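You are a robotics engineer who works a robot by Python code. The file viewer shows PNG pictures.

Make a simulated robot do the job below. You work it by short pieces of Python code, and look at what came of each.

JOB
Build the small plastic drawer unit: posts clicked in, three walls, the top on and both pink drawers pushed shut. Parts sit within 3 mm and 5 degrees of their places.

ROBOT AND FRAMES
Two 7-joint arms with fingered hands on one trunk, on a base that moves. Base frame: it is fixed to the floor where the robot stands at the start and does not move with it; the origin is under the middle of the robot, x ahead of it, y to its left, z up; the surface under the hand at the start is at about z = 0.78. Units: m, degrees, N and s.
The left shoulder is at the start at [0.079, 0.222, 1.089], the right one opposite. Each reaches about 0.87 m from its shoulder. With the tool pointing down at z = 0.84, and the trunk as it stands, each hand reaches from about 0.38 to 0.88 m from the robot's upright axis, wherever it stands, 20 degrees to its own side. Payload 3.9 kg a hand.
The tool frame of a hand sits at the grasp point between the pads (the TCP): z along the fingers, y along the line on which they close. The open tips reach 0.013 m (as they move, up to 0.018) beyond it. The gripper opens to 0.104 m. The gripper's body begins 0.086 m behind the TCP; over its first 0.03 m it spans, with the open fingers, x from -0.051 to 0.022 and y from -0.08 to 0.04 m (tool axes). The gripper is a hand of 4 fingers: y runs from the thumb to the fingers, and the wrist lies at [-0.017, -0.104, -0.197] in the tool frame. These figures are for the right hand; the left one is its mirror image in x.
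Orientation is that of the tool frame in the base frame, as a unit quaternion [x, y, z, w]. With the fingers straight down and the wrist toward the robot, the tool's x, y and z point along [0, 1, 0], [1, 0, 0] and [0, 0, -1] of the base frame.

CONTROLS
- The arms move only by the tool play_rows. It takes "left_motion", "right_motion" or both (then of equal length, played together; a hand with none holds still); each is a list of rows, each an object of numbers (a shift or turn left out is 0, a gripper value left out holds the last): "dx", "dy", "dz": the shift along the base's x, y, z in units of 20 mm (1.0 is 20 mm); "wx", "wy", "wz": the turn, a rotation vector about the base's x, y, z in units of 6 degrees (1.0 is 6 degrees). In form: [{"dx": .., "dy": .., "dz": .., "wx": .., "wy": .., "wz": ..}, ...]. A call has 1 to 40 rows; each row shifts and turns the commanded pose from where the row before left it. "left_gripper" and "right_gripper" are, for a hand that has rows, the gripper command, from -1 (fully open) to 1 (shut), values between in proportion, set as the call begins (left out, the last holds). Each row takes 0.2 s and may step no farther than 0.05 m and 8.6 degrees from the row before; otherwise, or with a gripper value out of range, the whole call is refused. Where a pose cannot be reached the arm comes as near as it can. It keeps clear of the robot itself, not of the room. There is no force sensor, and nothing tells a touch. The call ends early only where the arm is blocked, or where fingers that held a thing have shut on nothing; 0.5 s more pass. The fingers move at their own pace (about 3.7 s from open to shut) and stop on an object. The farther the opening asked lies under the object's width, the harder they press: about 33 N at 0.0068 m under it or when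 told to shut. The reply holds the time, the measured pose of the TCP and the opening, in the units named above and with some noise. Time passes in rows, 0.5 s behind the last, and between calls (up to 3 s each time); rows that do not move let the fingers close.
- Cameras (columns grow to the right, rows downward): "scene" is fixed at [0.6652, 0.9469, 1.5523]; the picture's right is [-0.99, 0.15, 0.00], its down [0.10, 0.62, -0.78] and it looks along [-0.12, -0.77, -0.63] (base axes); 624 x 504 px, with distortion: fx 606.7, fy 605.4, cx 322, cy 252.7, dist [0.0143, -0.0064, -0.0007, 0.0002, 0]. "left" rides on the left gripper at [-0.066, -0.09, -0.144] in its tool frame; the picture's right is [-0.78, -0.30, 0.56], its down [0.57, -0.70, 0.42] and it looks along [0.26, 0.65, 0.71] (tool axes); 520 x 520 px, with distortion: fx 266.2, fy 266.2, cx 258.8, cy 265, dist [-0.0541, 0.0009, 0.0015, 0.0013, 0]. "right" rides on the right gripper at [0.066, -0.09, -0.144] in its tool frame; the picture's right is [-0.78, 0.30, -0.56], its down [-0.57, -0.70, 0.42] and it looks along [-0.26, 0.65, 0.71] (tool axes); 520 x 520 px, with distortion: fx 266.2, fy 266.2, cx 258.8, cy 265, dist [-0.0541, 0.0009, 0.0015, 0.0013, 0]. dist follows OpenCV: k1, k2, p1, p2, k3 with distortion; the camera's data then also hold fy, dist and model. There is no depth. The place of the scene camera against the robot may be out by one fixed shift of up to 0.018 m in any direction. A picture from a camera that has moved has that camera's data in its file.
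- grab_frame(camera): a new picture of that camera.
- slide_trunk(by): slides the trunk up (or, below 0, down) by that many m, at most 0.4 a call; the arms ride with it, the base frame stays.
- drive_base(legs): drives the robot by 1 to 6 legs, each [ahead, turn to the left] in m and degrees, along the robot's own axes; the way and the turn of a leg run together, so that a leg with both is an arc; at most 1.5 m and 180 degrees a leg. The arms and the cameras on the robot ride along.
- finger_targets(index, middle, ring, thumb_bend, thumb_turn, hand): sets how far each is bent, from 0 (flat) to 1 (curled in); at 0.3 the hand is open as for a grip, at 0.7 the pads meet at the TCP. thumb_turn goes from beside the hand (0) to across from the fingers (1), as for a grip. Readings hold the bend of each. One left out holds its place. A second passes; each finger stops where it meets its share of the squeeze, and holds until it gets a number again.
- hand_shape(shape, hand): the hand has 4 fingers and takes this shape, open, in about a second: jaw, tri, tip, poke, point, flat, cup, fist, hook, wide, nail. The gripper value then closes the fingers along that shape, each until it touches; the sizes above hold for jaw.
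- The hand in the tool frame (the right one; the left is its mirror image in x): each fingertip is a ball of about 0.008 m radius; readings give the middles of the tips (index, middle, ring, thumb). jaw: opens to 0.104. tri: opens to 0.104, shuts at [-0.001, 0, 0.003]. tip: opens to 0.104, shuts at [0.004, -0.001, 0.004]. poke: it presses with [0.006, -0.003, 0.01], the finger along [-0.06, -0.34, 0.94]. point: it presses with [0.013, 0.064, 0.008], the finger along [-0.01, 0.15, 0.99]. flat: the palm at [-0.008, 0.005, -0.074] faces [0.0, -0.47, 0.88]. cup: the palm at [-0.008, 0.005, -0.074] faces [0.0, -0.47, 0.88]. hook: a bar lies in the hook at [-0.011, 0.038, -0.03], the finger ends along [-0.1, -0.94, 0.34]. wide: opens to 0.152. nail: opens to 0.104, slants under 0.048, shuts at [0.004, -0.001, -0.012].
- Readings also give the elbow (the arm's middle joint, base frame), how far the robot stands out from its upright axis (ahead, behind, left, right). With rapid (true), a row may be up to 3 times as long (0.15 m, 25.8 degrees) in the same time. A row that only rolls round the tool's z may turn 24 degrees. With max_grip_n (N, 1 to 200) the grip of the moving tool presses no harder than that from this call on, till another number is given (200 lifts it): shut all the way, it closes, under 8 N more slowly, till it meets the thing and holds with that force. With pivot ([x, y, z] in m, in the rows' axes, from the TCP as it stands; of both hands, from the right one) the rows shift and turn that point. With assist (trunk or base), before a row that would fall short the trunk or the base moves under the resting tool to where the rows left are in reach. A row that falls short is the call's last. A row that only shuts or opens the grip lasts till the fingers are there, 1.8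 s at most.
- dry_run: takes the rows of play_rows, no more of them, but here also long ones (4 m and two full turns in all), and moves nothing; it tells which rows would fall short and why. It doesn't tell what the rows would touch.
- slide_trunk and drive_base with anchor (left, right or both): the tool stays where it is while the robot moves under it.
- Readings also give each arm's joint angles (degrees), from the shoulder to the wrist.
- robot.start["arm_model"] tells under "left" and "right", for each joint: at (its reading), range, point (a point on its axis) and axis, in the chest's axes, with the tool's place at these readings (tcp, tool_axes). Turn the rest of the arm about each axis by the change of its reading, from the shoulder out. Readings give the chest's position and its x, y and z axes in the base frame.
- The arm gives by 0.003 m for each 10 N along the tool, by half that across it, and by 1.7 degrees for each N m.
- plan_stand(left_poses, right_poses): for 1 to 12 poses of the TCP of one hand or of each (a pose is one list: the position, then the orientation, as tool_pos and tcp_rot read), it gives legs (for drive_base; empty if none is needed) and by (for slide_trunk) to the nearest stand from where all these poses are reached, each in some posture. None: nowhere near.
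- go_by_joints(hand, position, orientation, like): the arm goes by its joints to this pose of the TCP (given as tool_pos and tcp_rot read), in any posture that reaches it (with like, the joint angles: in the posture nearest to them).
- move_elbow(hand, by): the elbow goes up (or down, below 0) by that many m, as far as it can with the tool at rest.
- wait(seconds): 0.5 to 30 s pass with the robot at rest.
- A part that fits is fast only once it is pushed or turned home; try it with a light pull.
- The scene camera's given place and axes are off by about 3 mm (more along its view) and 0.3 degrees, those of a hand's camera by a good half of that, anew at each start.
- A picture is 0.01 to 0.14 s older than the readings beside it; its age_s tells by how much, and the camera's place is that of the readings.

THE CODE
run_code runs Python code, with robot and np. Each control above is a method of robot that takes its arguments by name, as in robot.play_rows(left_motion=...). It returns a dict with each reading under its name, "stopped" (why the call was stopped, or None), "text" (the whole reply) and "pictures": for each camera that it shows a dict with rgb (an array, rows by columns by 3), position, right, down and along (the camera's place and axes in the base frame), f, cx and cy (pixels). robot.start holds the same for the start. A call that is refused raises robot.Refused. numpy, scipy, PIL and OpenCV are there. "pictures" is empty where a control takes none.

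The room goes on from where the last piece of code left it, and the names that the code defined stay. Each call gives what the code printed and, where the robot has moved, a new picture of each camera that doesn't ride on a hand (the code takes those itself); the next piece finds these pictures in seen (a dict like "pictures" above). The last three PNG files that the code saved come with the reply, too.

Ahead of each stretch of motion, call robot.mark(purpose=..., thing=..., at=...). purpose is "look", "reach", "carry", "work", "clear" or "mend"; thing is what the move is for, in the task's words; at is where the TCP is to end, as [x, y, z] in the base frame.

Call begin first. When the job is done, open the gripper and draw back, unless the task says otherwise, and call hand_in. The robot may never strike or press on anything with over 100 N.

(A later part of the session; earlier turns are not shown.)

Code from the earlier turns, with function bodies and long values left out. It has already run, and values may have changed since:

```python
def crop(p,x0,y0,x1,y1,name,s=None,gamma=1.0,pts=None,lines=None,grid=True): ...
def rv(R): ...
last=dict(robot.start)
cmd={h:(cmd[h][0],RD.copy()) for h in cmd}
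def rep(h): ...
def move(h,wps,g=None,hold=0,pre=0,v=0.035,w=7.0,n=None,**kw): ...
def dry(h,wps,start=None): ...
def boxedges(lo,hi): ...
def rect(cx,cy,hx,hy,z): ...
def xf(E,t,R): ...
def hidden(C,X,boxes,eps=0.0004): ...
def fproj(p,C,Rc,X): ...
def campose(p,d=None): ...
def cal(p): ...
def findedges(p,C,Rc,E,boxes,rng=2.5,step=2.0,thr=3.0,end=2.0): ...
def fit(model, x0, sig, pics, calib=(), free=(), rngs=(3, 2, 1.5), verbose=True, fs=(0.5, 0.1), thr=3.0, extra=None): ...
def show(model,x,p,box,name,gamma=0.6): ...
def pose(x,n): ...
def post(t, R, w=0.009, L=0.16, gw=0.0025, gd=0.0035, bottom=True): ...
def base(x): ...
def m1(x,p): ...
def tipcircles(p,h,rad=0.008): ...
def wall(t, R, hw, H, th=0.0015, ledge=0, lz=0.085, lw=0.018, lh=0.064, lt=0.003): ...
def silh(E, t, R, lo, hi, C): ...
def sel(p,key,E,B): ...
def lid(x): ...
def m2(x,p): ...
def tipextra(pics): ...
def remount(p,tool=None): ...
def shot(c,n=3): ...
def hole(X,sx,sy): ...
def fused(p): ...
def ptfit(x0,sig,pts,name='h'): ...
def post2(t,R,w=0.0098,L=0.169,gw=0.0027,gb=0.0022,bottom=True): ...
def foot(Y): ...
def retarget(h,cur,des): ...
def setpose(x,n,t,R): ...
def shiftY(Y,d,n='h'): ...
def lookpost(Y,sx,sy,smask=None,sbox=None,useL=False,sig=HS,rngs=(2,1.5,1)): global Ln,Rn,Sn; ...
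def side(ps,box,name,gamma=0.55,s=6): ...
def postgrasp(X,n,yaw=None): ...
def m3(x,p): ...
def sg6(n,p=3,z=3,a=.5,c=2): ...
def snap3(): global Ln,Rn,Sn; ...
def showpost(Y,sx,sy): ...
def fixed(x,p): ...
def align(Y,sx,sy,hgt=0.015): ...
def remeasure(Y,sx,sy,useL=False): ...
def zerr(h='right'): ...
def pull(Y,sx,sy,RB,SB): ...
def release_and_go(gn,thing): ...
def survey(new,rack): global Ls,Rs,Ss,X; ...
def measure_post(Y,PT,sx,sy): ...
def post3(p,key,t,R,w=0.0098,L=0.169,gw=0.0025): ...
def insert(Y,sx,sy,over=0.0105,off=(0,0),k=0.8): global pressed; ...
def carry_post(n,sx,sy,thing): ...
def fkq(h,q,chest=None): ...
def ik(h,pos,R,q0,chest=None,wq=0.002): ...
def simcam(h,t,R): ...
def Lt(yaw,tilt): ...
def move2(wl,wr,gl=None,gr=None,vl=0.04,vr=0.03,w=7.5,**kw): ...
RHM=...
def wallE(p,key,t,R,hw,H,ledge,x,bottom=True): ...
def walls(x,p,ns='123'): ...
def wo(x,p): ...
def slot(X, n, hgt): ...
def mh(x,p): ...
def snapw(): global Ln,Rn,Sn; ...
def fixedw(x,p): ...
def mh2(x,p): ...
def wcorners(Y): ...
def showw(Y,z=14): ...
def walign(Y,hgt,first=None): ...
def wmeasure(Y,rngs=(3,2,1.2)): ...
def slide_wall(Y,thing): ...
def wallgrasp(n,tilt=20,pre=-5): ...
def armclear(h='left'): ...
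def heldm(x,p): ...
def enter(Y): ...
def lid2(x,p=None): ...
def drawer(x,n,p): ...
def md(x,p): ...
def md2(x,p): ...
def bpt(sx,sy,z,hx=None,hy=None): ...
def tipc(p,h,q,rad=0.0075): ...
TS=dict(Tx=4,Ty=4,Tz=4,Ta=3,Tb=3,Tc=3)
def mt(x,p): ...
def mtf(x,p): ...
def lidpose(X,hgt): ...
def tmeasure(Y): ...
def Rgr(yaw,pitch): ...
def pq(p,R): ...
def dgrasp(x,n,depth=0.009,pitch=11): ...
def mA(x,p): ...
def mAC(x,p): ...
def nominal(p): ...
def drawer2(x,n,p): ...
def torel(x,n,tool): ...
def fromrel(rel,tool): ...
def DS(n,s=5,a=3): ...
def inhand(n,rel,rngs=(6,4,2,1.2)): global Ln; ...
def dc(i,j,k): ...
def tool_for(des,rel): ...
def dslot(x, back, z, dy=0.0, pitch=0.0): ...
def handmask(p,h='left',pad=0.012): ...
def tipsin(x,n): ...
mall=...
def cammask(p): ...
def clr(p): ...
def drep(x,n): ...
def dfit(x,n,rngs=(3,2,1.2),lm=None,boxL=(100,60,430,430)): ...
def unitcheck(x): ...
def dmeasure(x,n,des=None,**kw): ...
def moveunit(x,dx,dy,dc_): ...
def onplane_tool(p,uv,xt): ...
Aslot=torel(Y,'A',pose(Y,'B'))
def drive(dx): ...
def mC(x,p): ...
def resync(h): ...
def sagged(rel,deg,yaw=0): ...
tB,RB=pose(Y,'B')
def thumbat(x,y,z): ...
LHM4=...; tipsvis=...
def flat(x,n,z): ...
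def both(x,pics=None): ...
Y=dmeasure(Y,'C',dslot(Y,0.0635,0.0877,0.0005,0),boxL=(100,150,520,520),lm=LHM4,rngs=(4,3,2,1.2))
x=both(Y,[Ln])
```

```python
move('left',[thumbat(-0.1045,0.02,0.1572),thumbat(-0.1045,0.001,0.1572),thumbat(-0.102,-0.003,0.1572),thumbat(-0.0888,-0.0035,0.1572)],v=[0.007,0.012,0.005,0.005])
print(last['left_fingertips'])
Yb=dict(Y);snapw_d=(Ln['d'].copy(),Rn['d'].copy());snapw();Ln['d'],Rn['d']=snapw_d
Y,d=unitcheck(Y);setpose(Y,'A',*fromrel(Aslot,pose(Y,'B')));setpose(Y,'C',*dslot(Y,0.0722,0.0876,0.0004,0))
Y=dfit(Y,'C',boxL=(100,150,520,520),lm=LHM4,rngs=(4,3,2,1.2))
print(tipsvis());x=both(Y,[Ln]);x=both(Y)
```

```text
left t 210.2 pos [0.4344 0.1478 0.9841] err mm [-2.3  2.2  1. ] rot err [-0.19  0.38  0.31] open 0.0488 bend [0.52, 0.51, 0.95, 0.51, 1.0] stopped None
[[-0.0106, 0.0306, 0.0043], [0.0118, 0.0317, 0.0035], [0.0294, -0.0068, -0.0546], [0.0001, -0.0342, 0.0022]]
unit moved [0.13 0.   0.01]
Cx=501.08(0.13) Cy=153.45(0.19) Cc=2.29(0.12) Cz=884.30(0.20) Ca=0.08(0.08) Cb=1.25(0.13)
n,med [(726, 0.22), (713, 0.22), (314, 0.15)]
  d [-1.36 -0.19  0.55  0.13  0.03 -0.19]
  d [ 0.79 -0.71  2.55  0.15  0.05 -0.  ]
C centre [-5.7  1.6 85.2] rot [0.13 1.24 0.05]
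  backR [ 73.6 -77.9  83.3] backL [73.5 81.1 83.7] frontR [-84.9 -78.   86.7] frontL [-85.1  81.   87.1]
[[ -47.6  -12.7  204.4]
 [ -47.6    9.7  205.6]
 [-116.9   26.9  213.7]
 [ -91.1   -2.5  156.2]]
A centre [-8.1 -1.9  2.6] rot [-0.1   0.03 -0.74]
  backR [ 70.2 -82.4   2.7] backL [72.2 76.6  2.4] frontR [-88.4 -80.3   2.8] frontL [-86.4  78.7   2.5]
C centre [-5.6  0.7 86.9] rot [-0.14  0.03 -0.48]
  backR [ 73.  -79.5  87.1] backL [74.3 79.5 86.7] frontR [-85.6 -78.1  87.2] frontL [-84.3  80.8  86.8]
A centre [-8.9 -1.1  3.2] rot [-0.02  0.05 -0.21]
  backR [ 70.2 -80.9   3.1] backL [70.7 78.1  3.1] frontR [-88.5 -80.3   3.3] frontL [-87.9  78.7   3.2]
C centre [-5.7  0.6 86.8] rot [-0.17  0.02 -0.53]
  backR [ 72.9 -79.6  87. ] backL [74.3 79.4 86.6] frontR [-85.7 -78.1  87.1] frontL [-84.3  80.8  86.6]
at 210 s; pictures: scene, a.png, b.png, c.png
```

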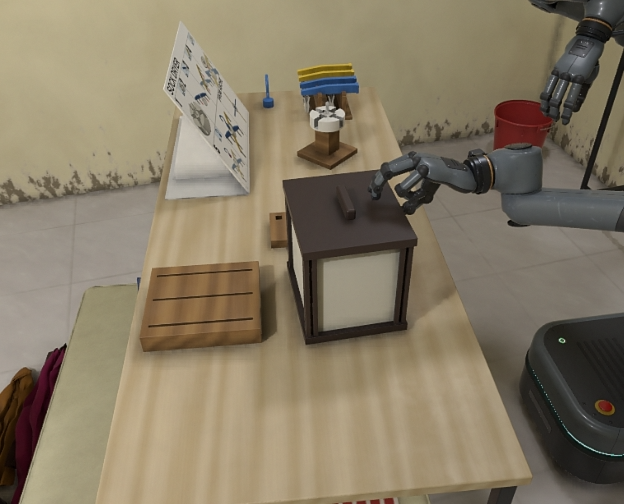

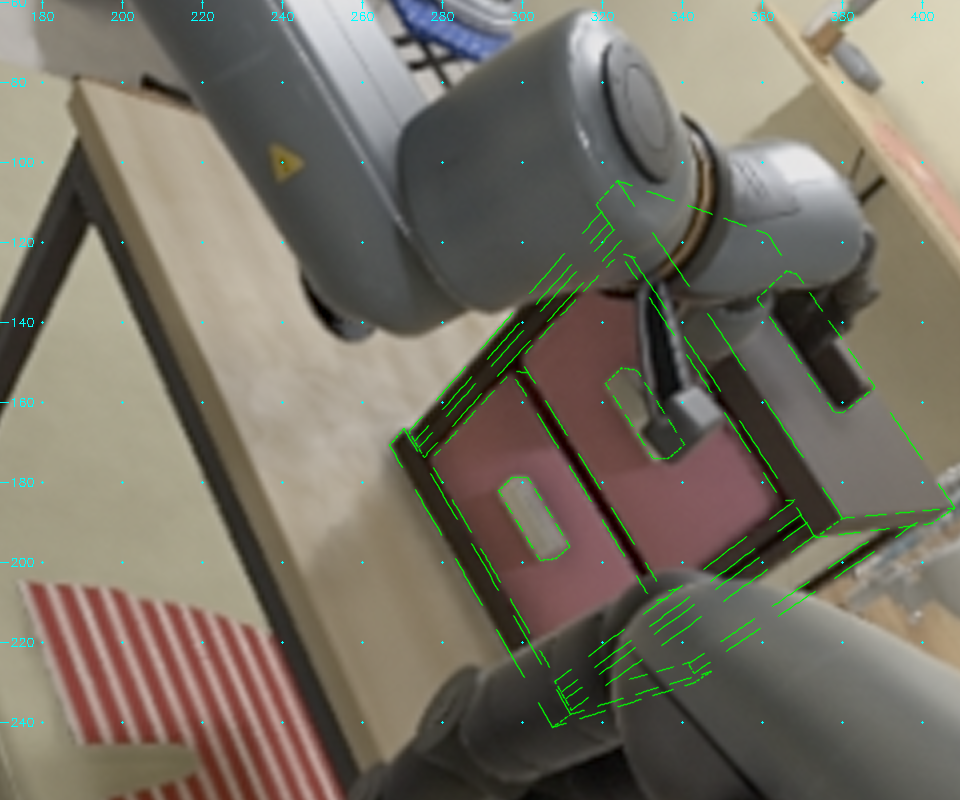

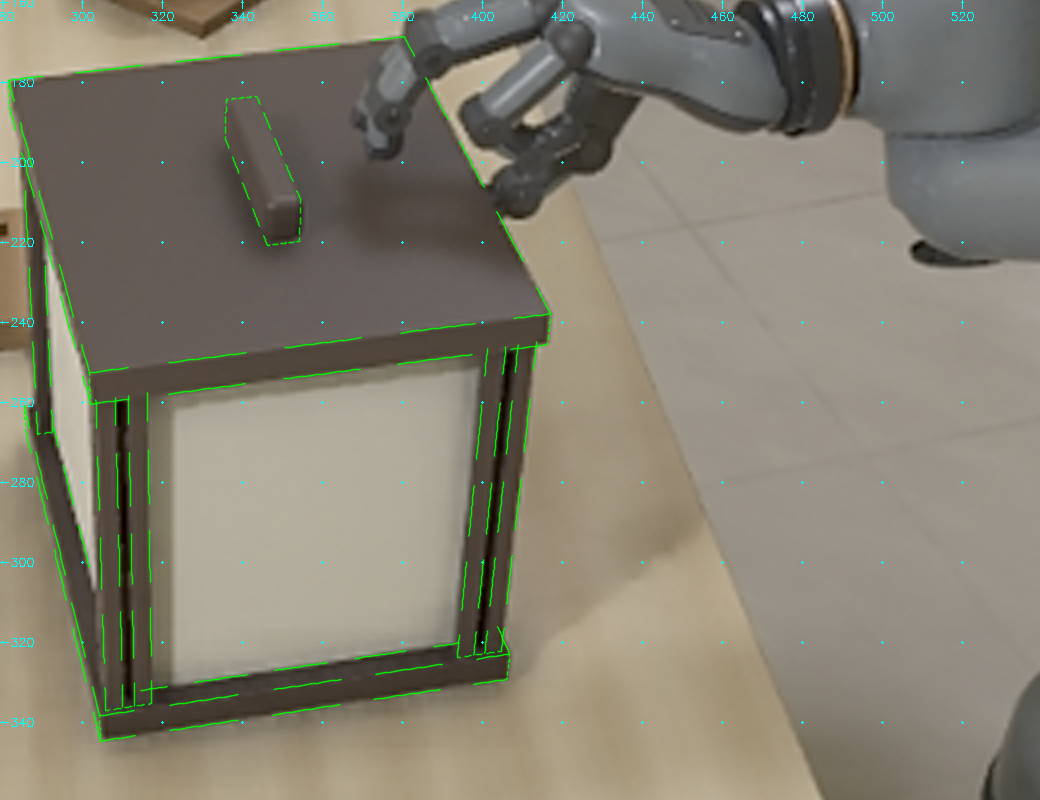

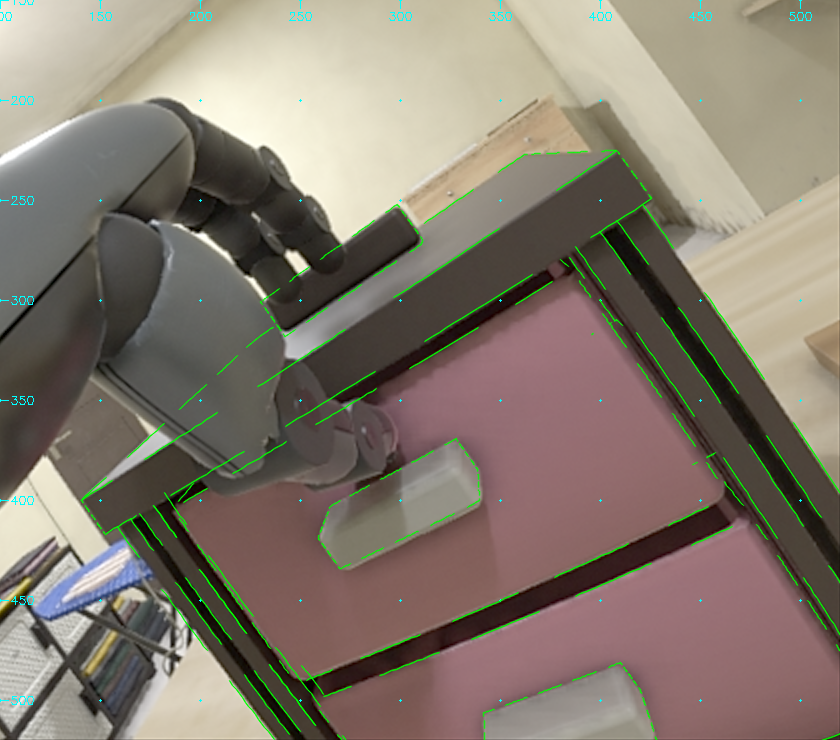

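```python
p,R=cmd['left'];ux=RB[:,0]
fin=p-0.16*ux+[0,0.03,0]
print(dry('left',[(p-0.06*ux,R),(fin,R)])[:40])
robot.mark(purpose='clear',thing='second pink drawer',at=[float(v) for v in fin])
move('left',[(p-0.06*ux,None)],v=0.03,g=-1,hold=0)
snapw_d=(Ln['d'].copy(),Rn['d'].copy());snapw();Ln['d'],Rn['d']=snapw_d
Y,d=unitcheck(Y);setpose(Y,'A',*fromrel(Aslot,pose(Y,'B')));setpose(Y,'C',*dslot(Y,0.0728,0.0872,0.0004,0))
LHM5=[[(0,275),(95,222),(170,192),(205,195),(255,200),(280,225),(280,275),(255,300),(305,355),(305,410),(215,415),(150,345),(70,430),(60,520),(0,520)]]
Y=dfit(Y,'C',boxL=(150,170,520,520),lm=LHM5,rngs=(4,3,2,1.2))
x=both(Y,[Ln]);x=both(Y)
crop(Ln,200,200,520,520,'b',gamma=0.6)
```

```text
every row is in reach
left fingertips at
left t 211.4 pos [0.3767 0.1442 0.9827] err mm [-0.1  1.  -0.4] rot err [-0.08  0.06  0.09] open 0.0965 bend [0.3, 0.3, 0.95, 0.36, 0.98] stopped None
unit moved [-0.09 -0.02 -0.03]
Cx=499.78(0.25) Cy=151.40(0.29) Cc=1.91(0.19) Cz=888.57(0.45) Ca=-0.17(0.10) Cb=-1.22(0.26)
n,med [(891, 0.18), (739, 0.21), (295, 0.16)]
  d [ 0.25 -3.08  1.07  0.33  0.06 -0.12]
  d [ 1.83 -1.24  3.08  0.33 -0.02  0.09]
C centre [-7.  -0.4 89.5] rot [-0.21 -1.21 -0.31]
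  backR [ 71.9 -80.3  91.4] backL [72.7 78.6 90.9] frontR [-86.7 -79.5  88.1] frontL [-85.9  79.5  87.5]
A centre [-6.6 -0.4  1.9] rot [-0.08 -0.    0.22]
  backR [ 73.1 -79.6   2. ] backL [72.4 79.4  1.7] frontR [-85.6 -80.2   2. ] frontL [-86.2  78.8   1.7]
C centre [-6.4  0.4 87.6] rot [-0.01 -0.    0.28]
  backR [ 73.3 -78.7  87.6] backL [72.6 80.3 87.6] frontR [-85.3 -79.5  87.6] frontL [-86.   79.5  87.6]
A centre [-6.6 -0.4  1.8] rot [-0.09 -0.    0.21]
  backR [ 73.  -79.6   1.9] backL [72.4 79.4  1.7] frontR [-85.6 -80.2   1.9] frontL [-86.2  78.8   1.7]
C centre [-6.4  0.3 87.6] rot [-0.01 -0.01  0.26]
  backR [ 73.3 -78.8  87.6] backL [72.6 80.2 87.6] frontR [-85.3 -79.5  87.6] frontL [-86.1  79.5  87.6]
at 217 s; pictures: scene, a.png, c.png, b.png
```

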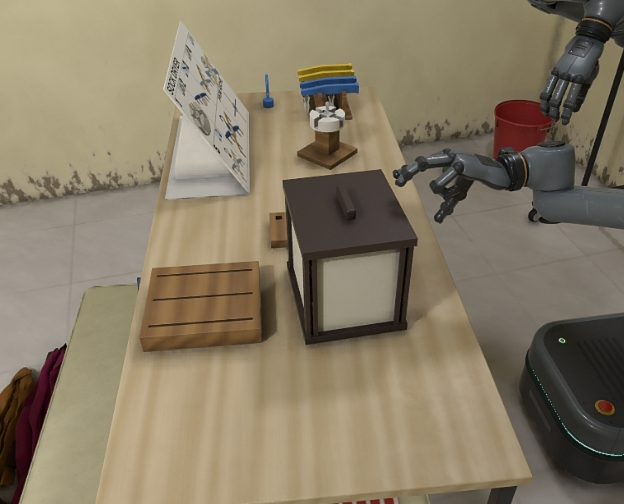

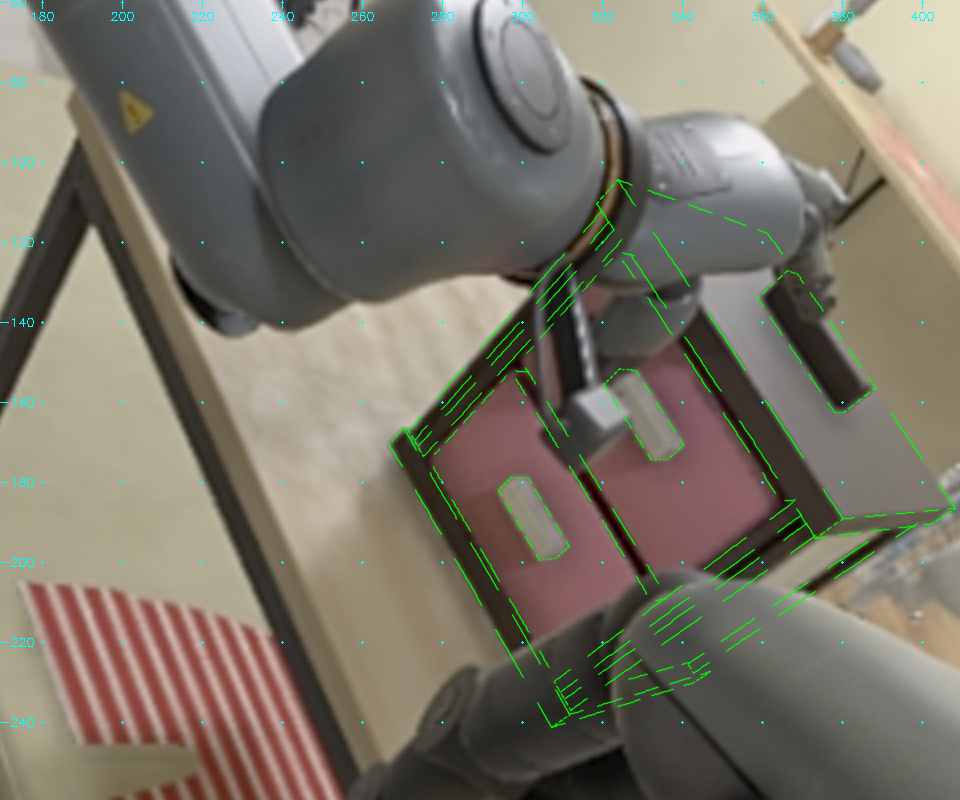

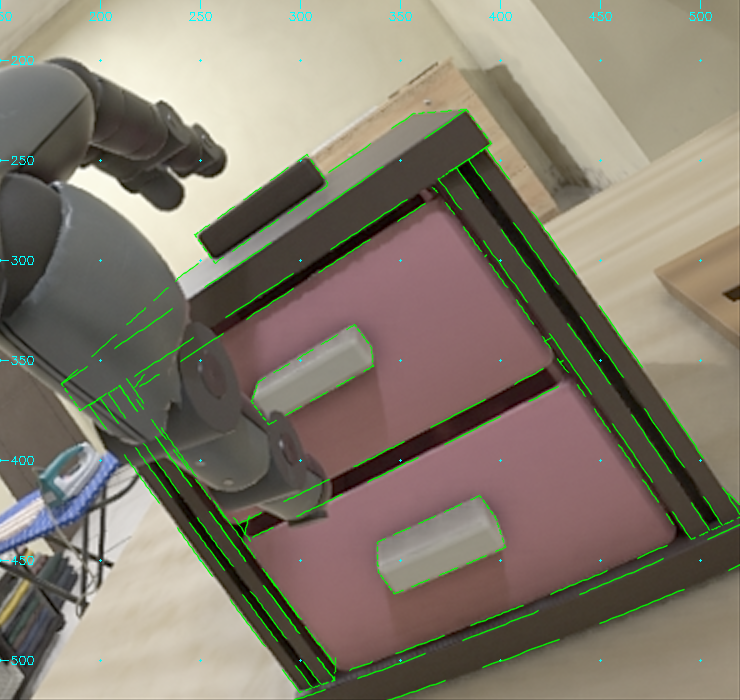

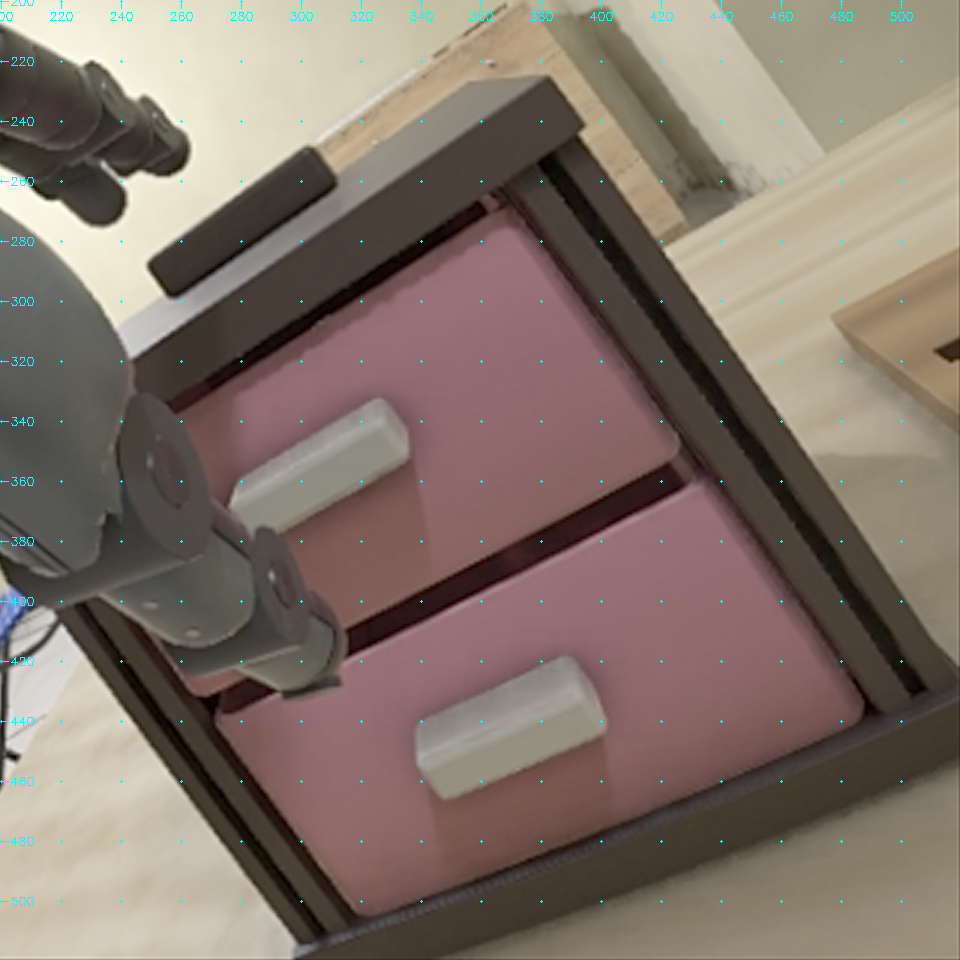

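```python
move('left',[(fin,None)],v=0.035)
Y=x
snapw_d=(Ln['d'].copy(),Rn['d'].copy());snapw();Ln['d'],Rn['d']=snapw_d
Ln['mask']=LHM5;Sn['mask']=handmask(Sn);Rn['mask']=list(RHM)+handmask(Rn)+cammask(Rn)
Y,d=unitcheck(Y)
Y=fit(mall,Y,TS,[Ln,Sn],free=[Ln],fs=(3,0.3),rngs=(3,2,1.2))
t,R=pose(Y,'T');t0,R0_=lidpose(Y,0.0005);print('lid offset',np.round(R0_.T@(t-t0)*1000,1),np.round(rv(R0_.T@R),2))
x=both(Y,[Ln])
print('unit',[round(Y[k],1) for k in('Bx','By','Bc')],'from start',np.hypot(Y['Bx']-491,Y['By']-136),Y['Bc']+2.2)
crop(Ln,150,180,480,510,'a',gamma=0.7,grid=False);crop(Sn,260,150,450,360,'b',gamma=0.7,grid=False)
```

```text
left t 219.9 pos [0.2772 0.1685 0.9817] err mm [ 0.4 -0.8 -1.4] rot err [-0.08  0.06  0.09] open 0.0965 bend [0.3, 0.3, 0.95, 0.36, 0.98] stopped None
unit moved [-0.01 -0.02 -0.  ]
Tx=506.02(0.10) Ty=152.89(0.16) Tz=984.36(0.13) Tc=2.20(0.09) Ta=-0.02(0.05) Tb=0.05(0.08)
n,med [(825, 0.15), (740, 0.19)]
  d [ 0.78 -4.39  0.67  0.47  0.26 -0.21]
lid offset [-0.7  0.8  0.2] [-0.02  0.05 -0.01]
A centre [-7.   0.   2.1] rot [0.02 0.01 0.37]
  backR [ 72.8 -79.    2. ] backL [71.8 80.   2.1] frontR [-85.8 -80.    2. ] frontL [-86.8  79.    2.1]
C centre [-6.9  0.5 87.6] rot [ 0.02 -0.01  0.44]
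  backR [ 73.  -78.3  87.6] backL [71.8 80.6 87.6] frontR [-85.6 -79.6  87.6] frontL [-86.8  79.4  87.6]
unit [np.float64(506.7), np.float64(152.1), np.float64(2.2)] from start 22.50242503069608 4.410012955097426
at 225 s; pictures: scene, a.png, b.png
```

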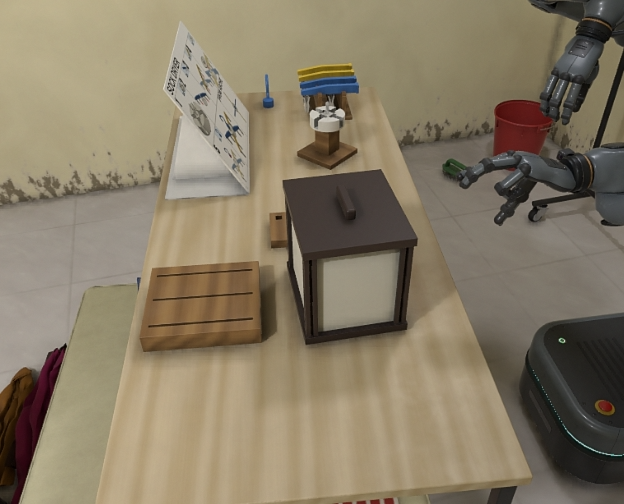

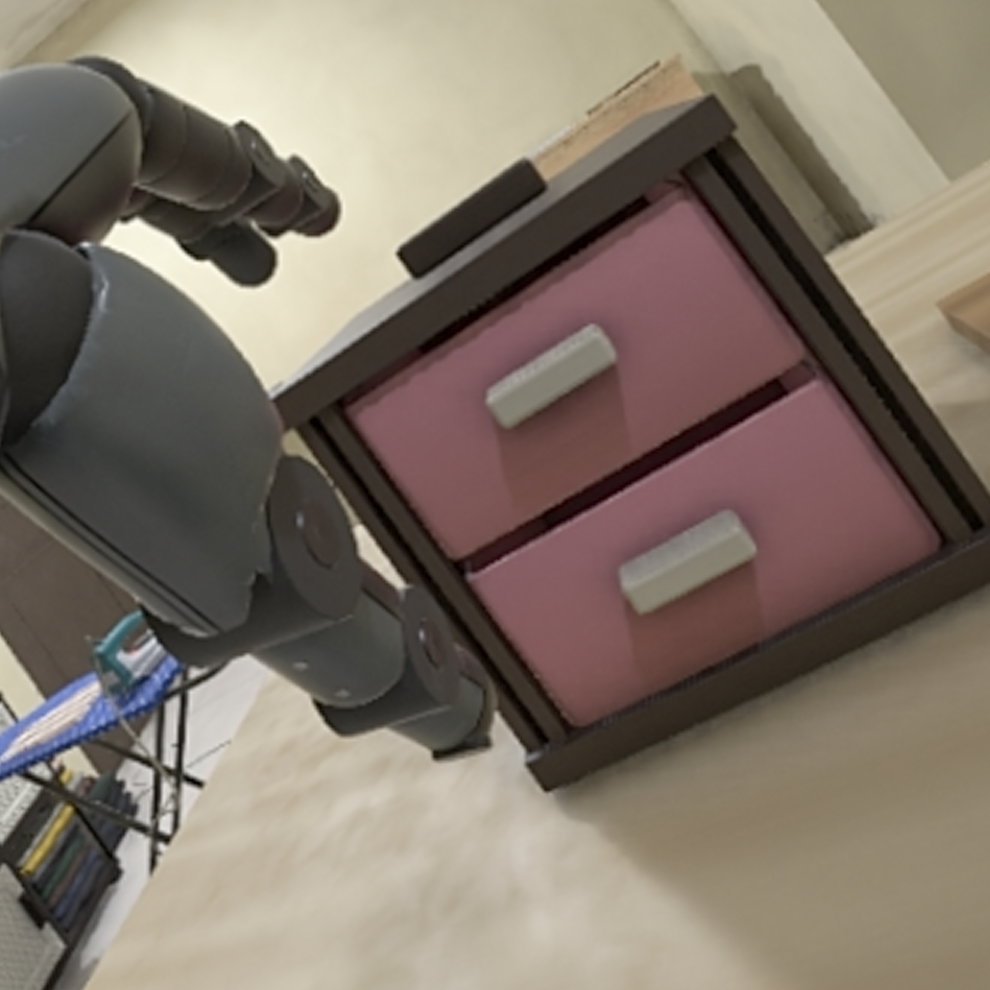

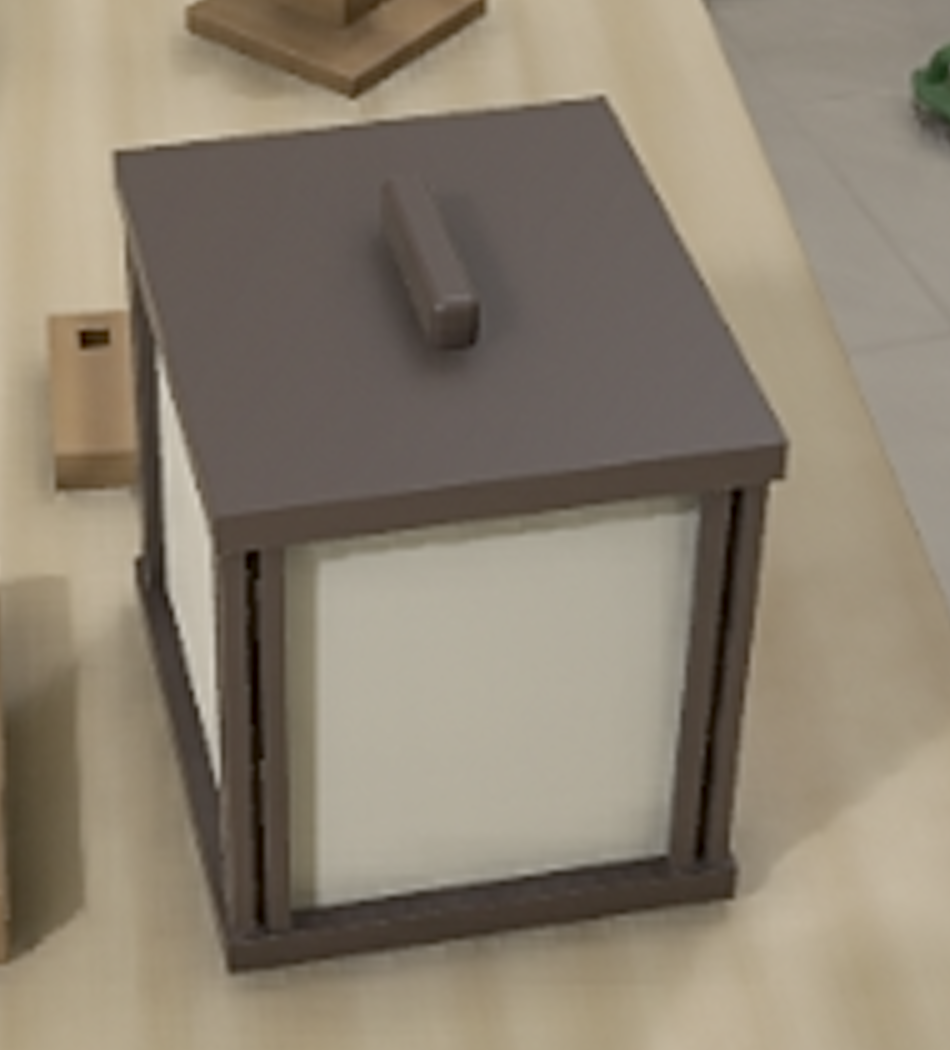

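Request:
hand_in()

```text
Handed in.
```

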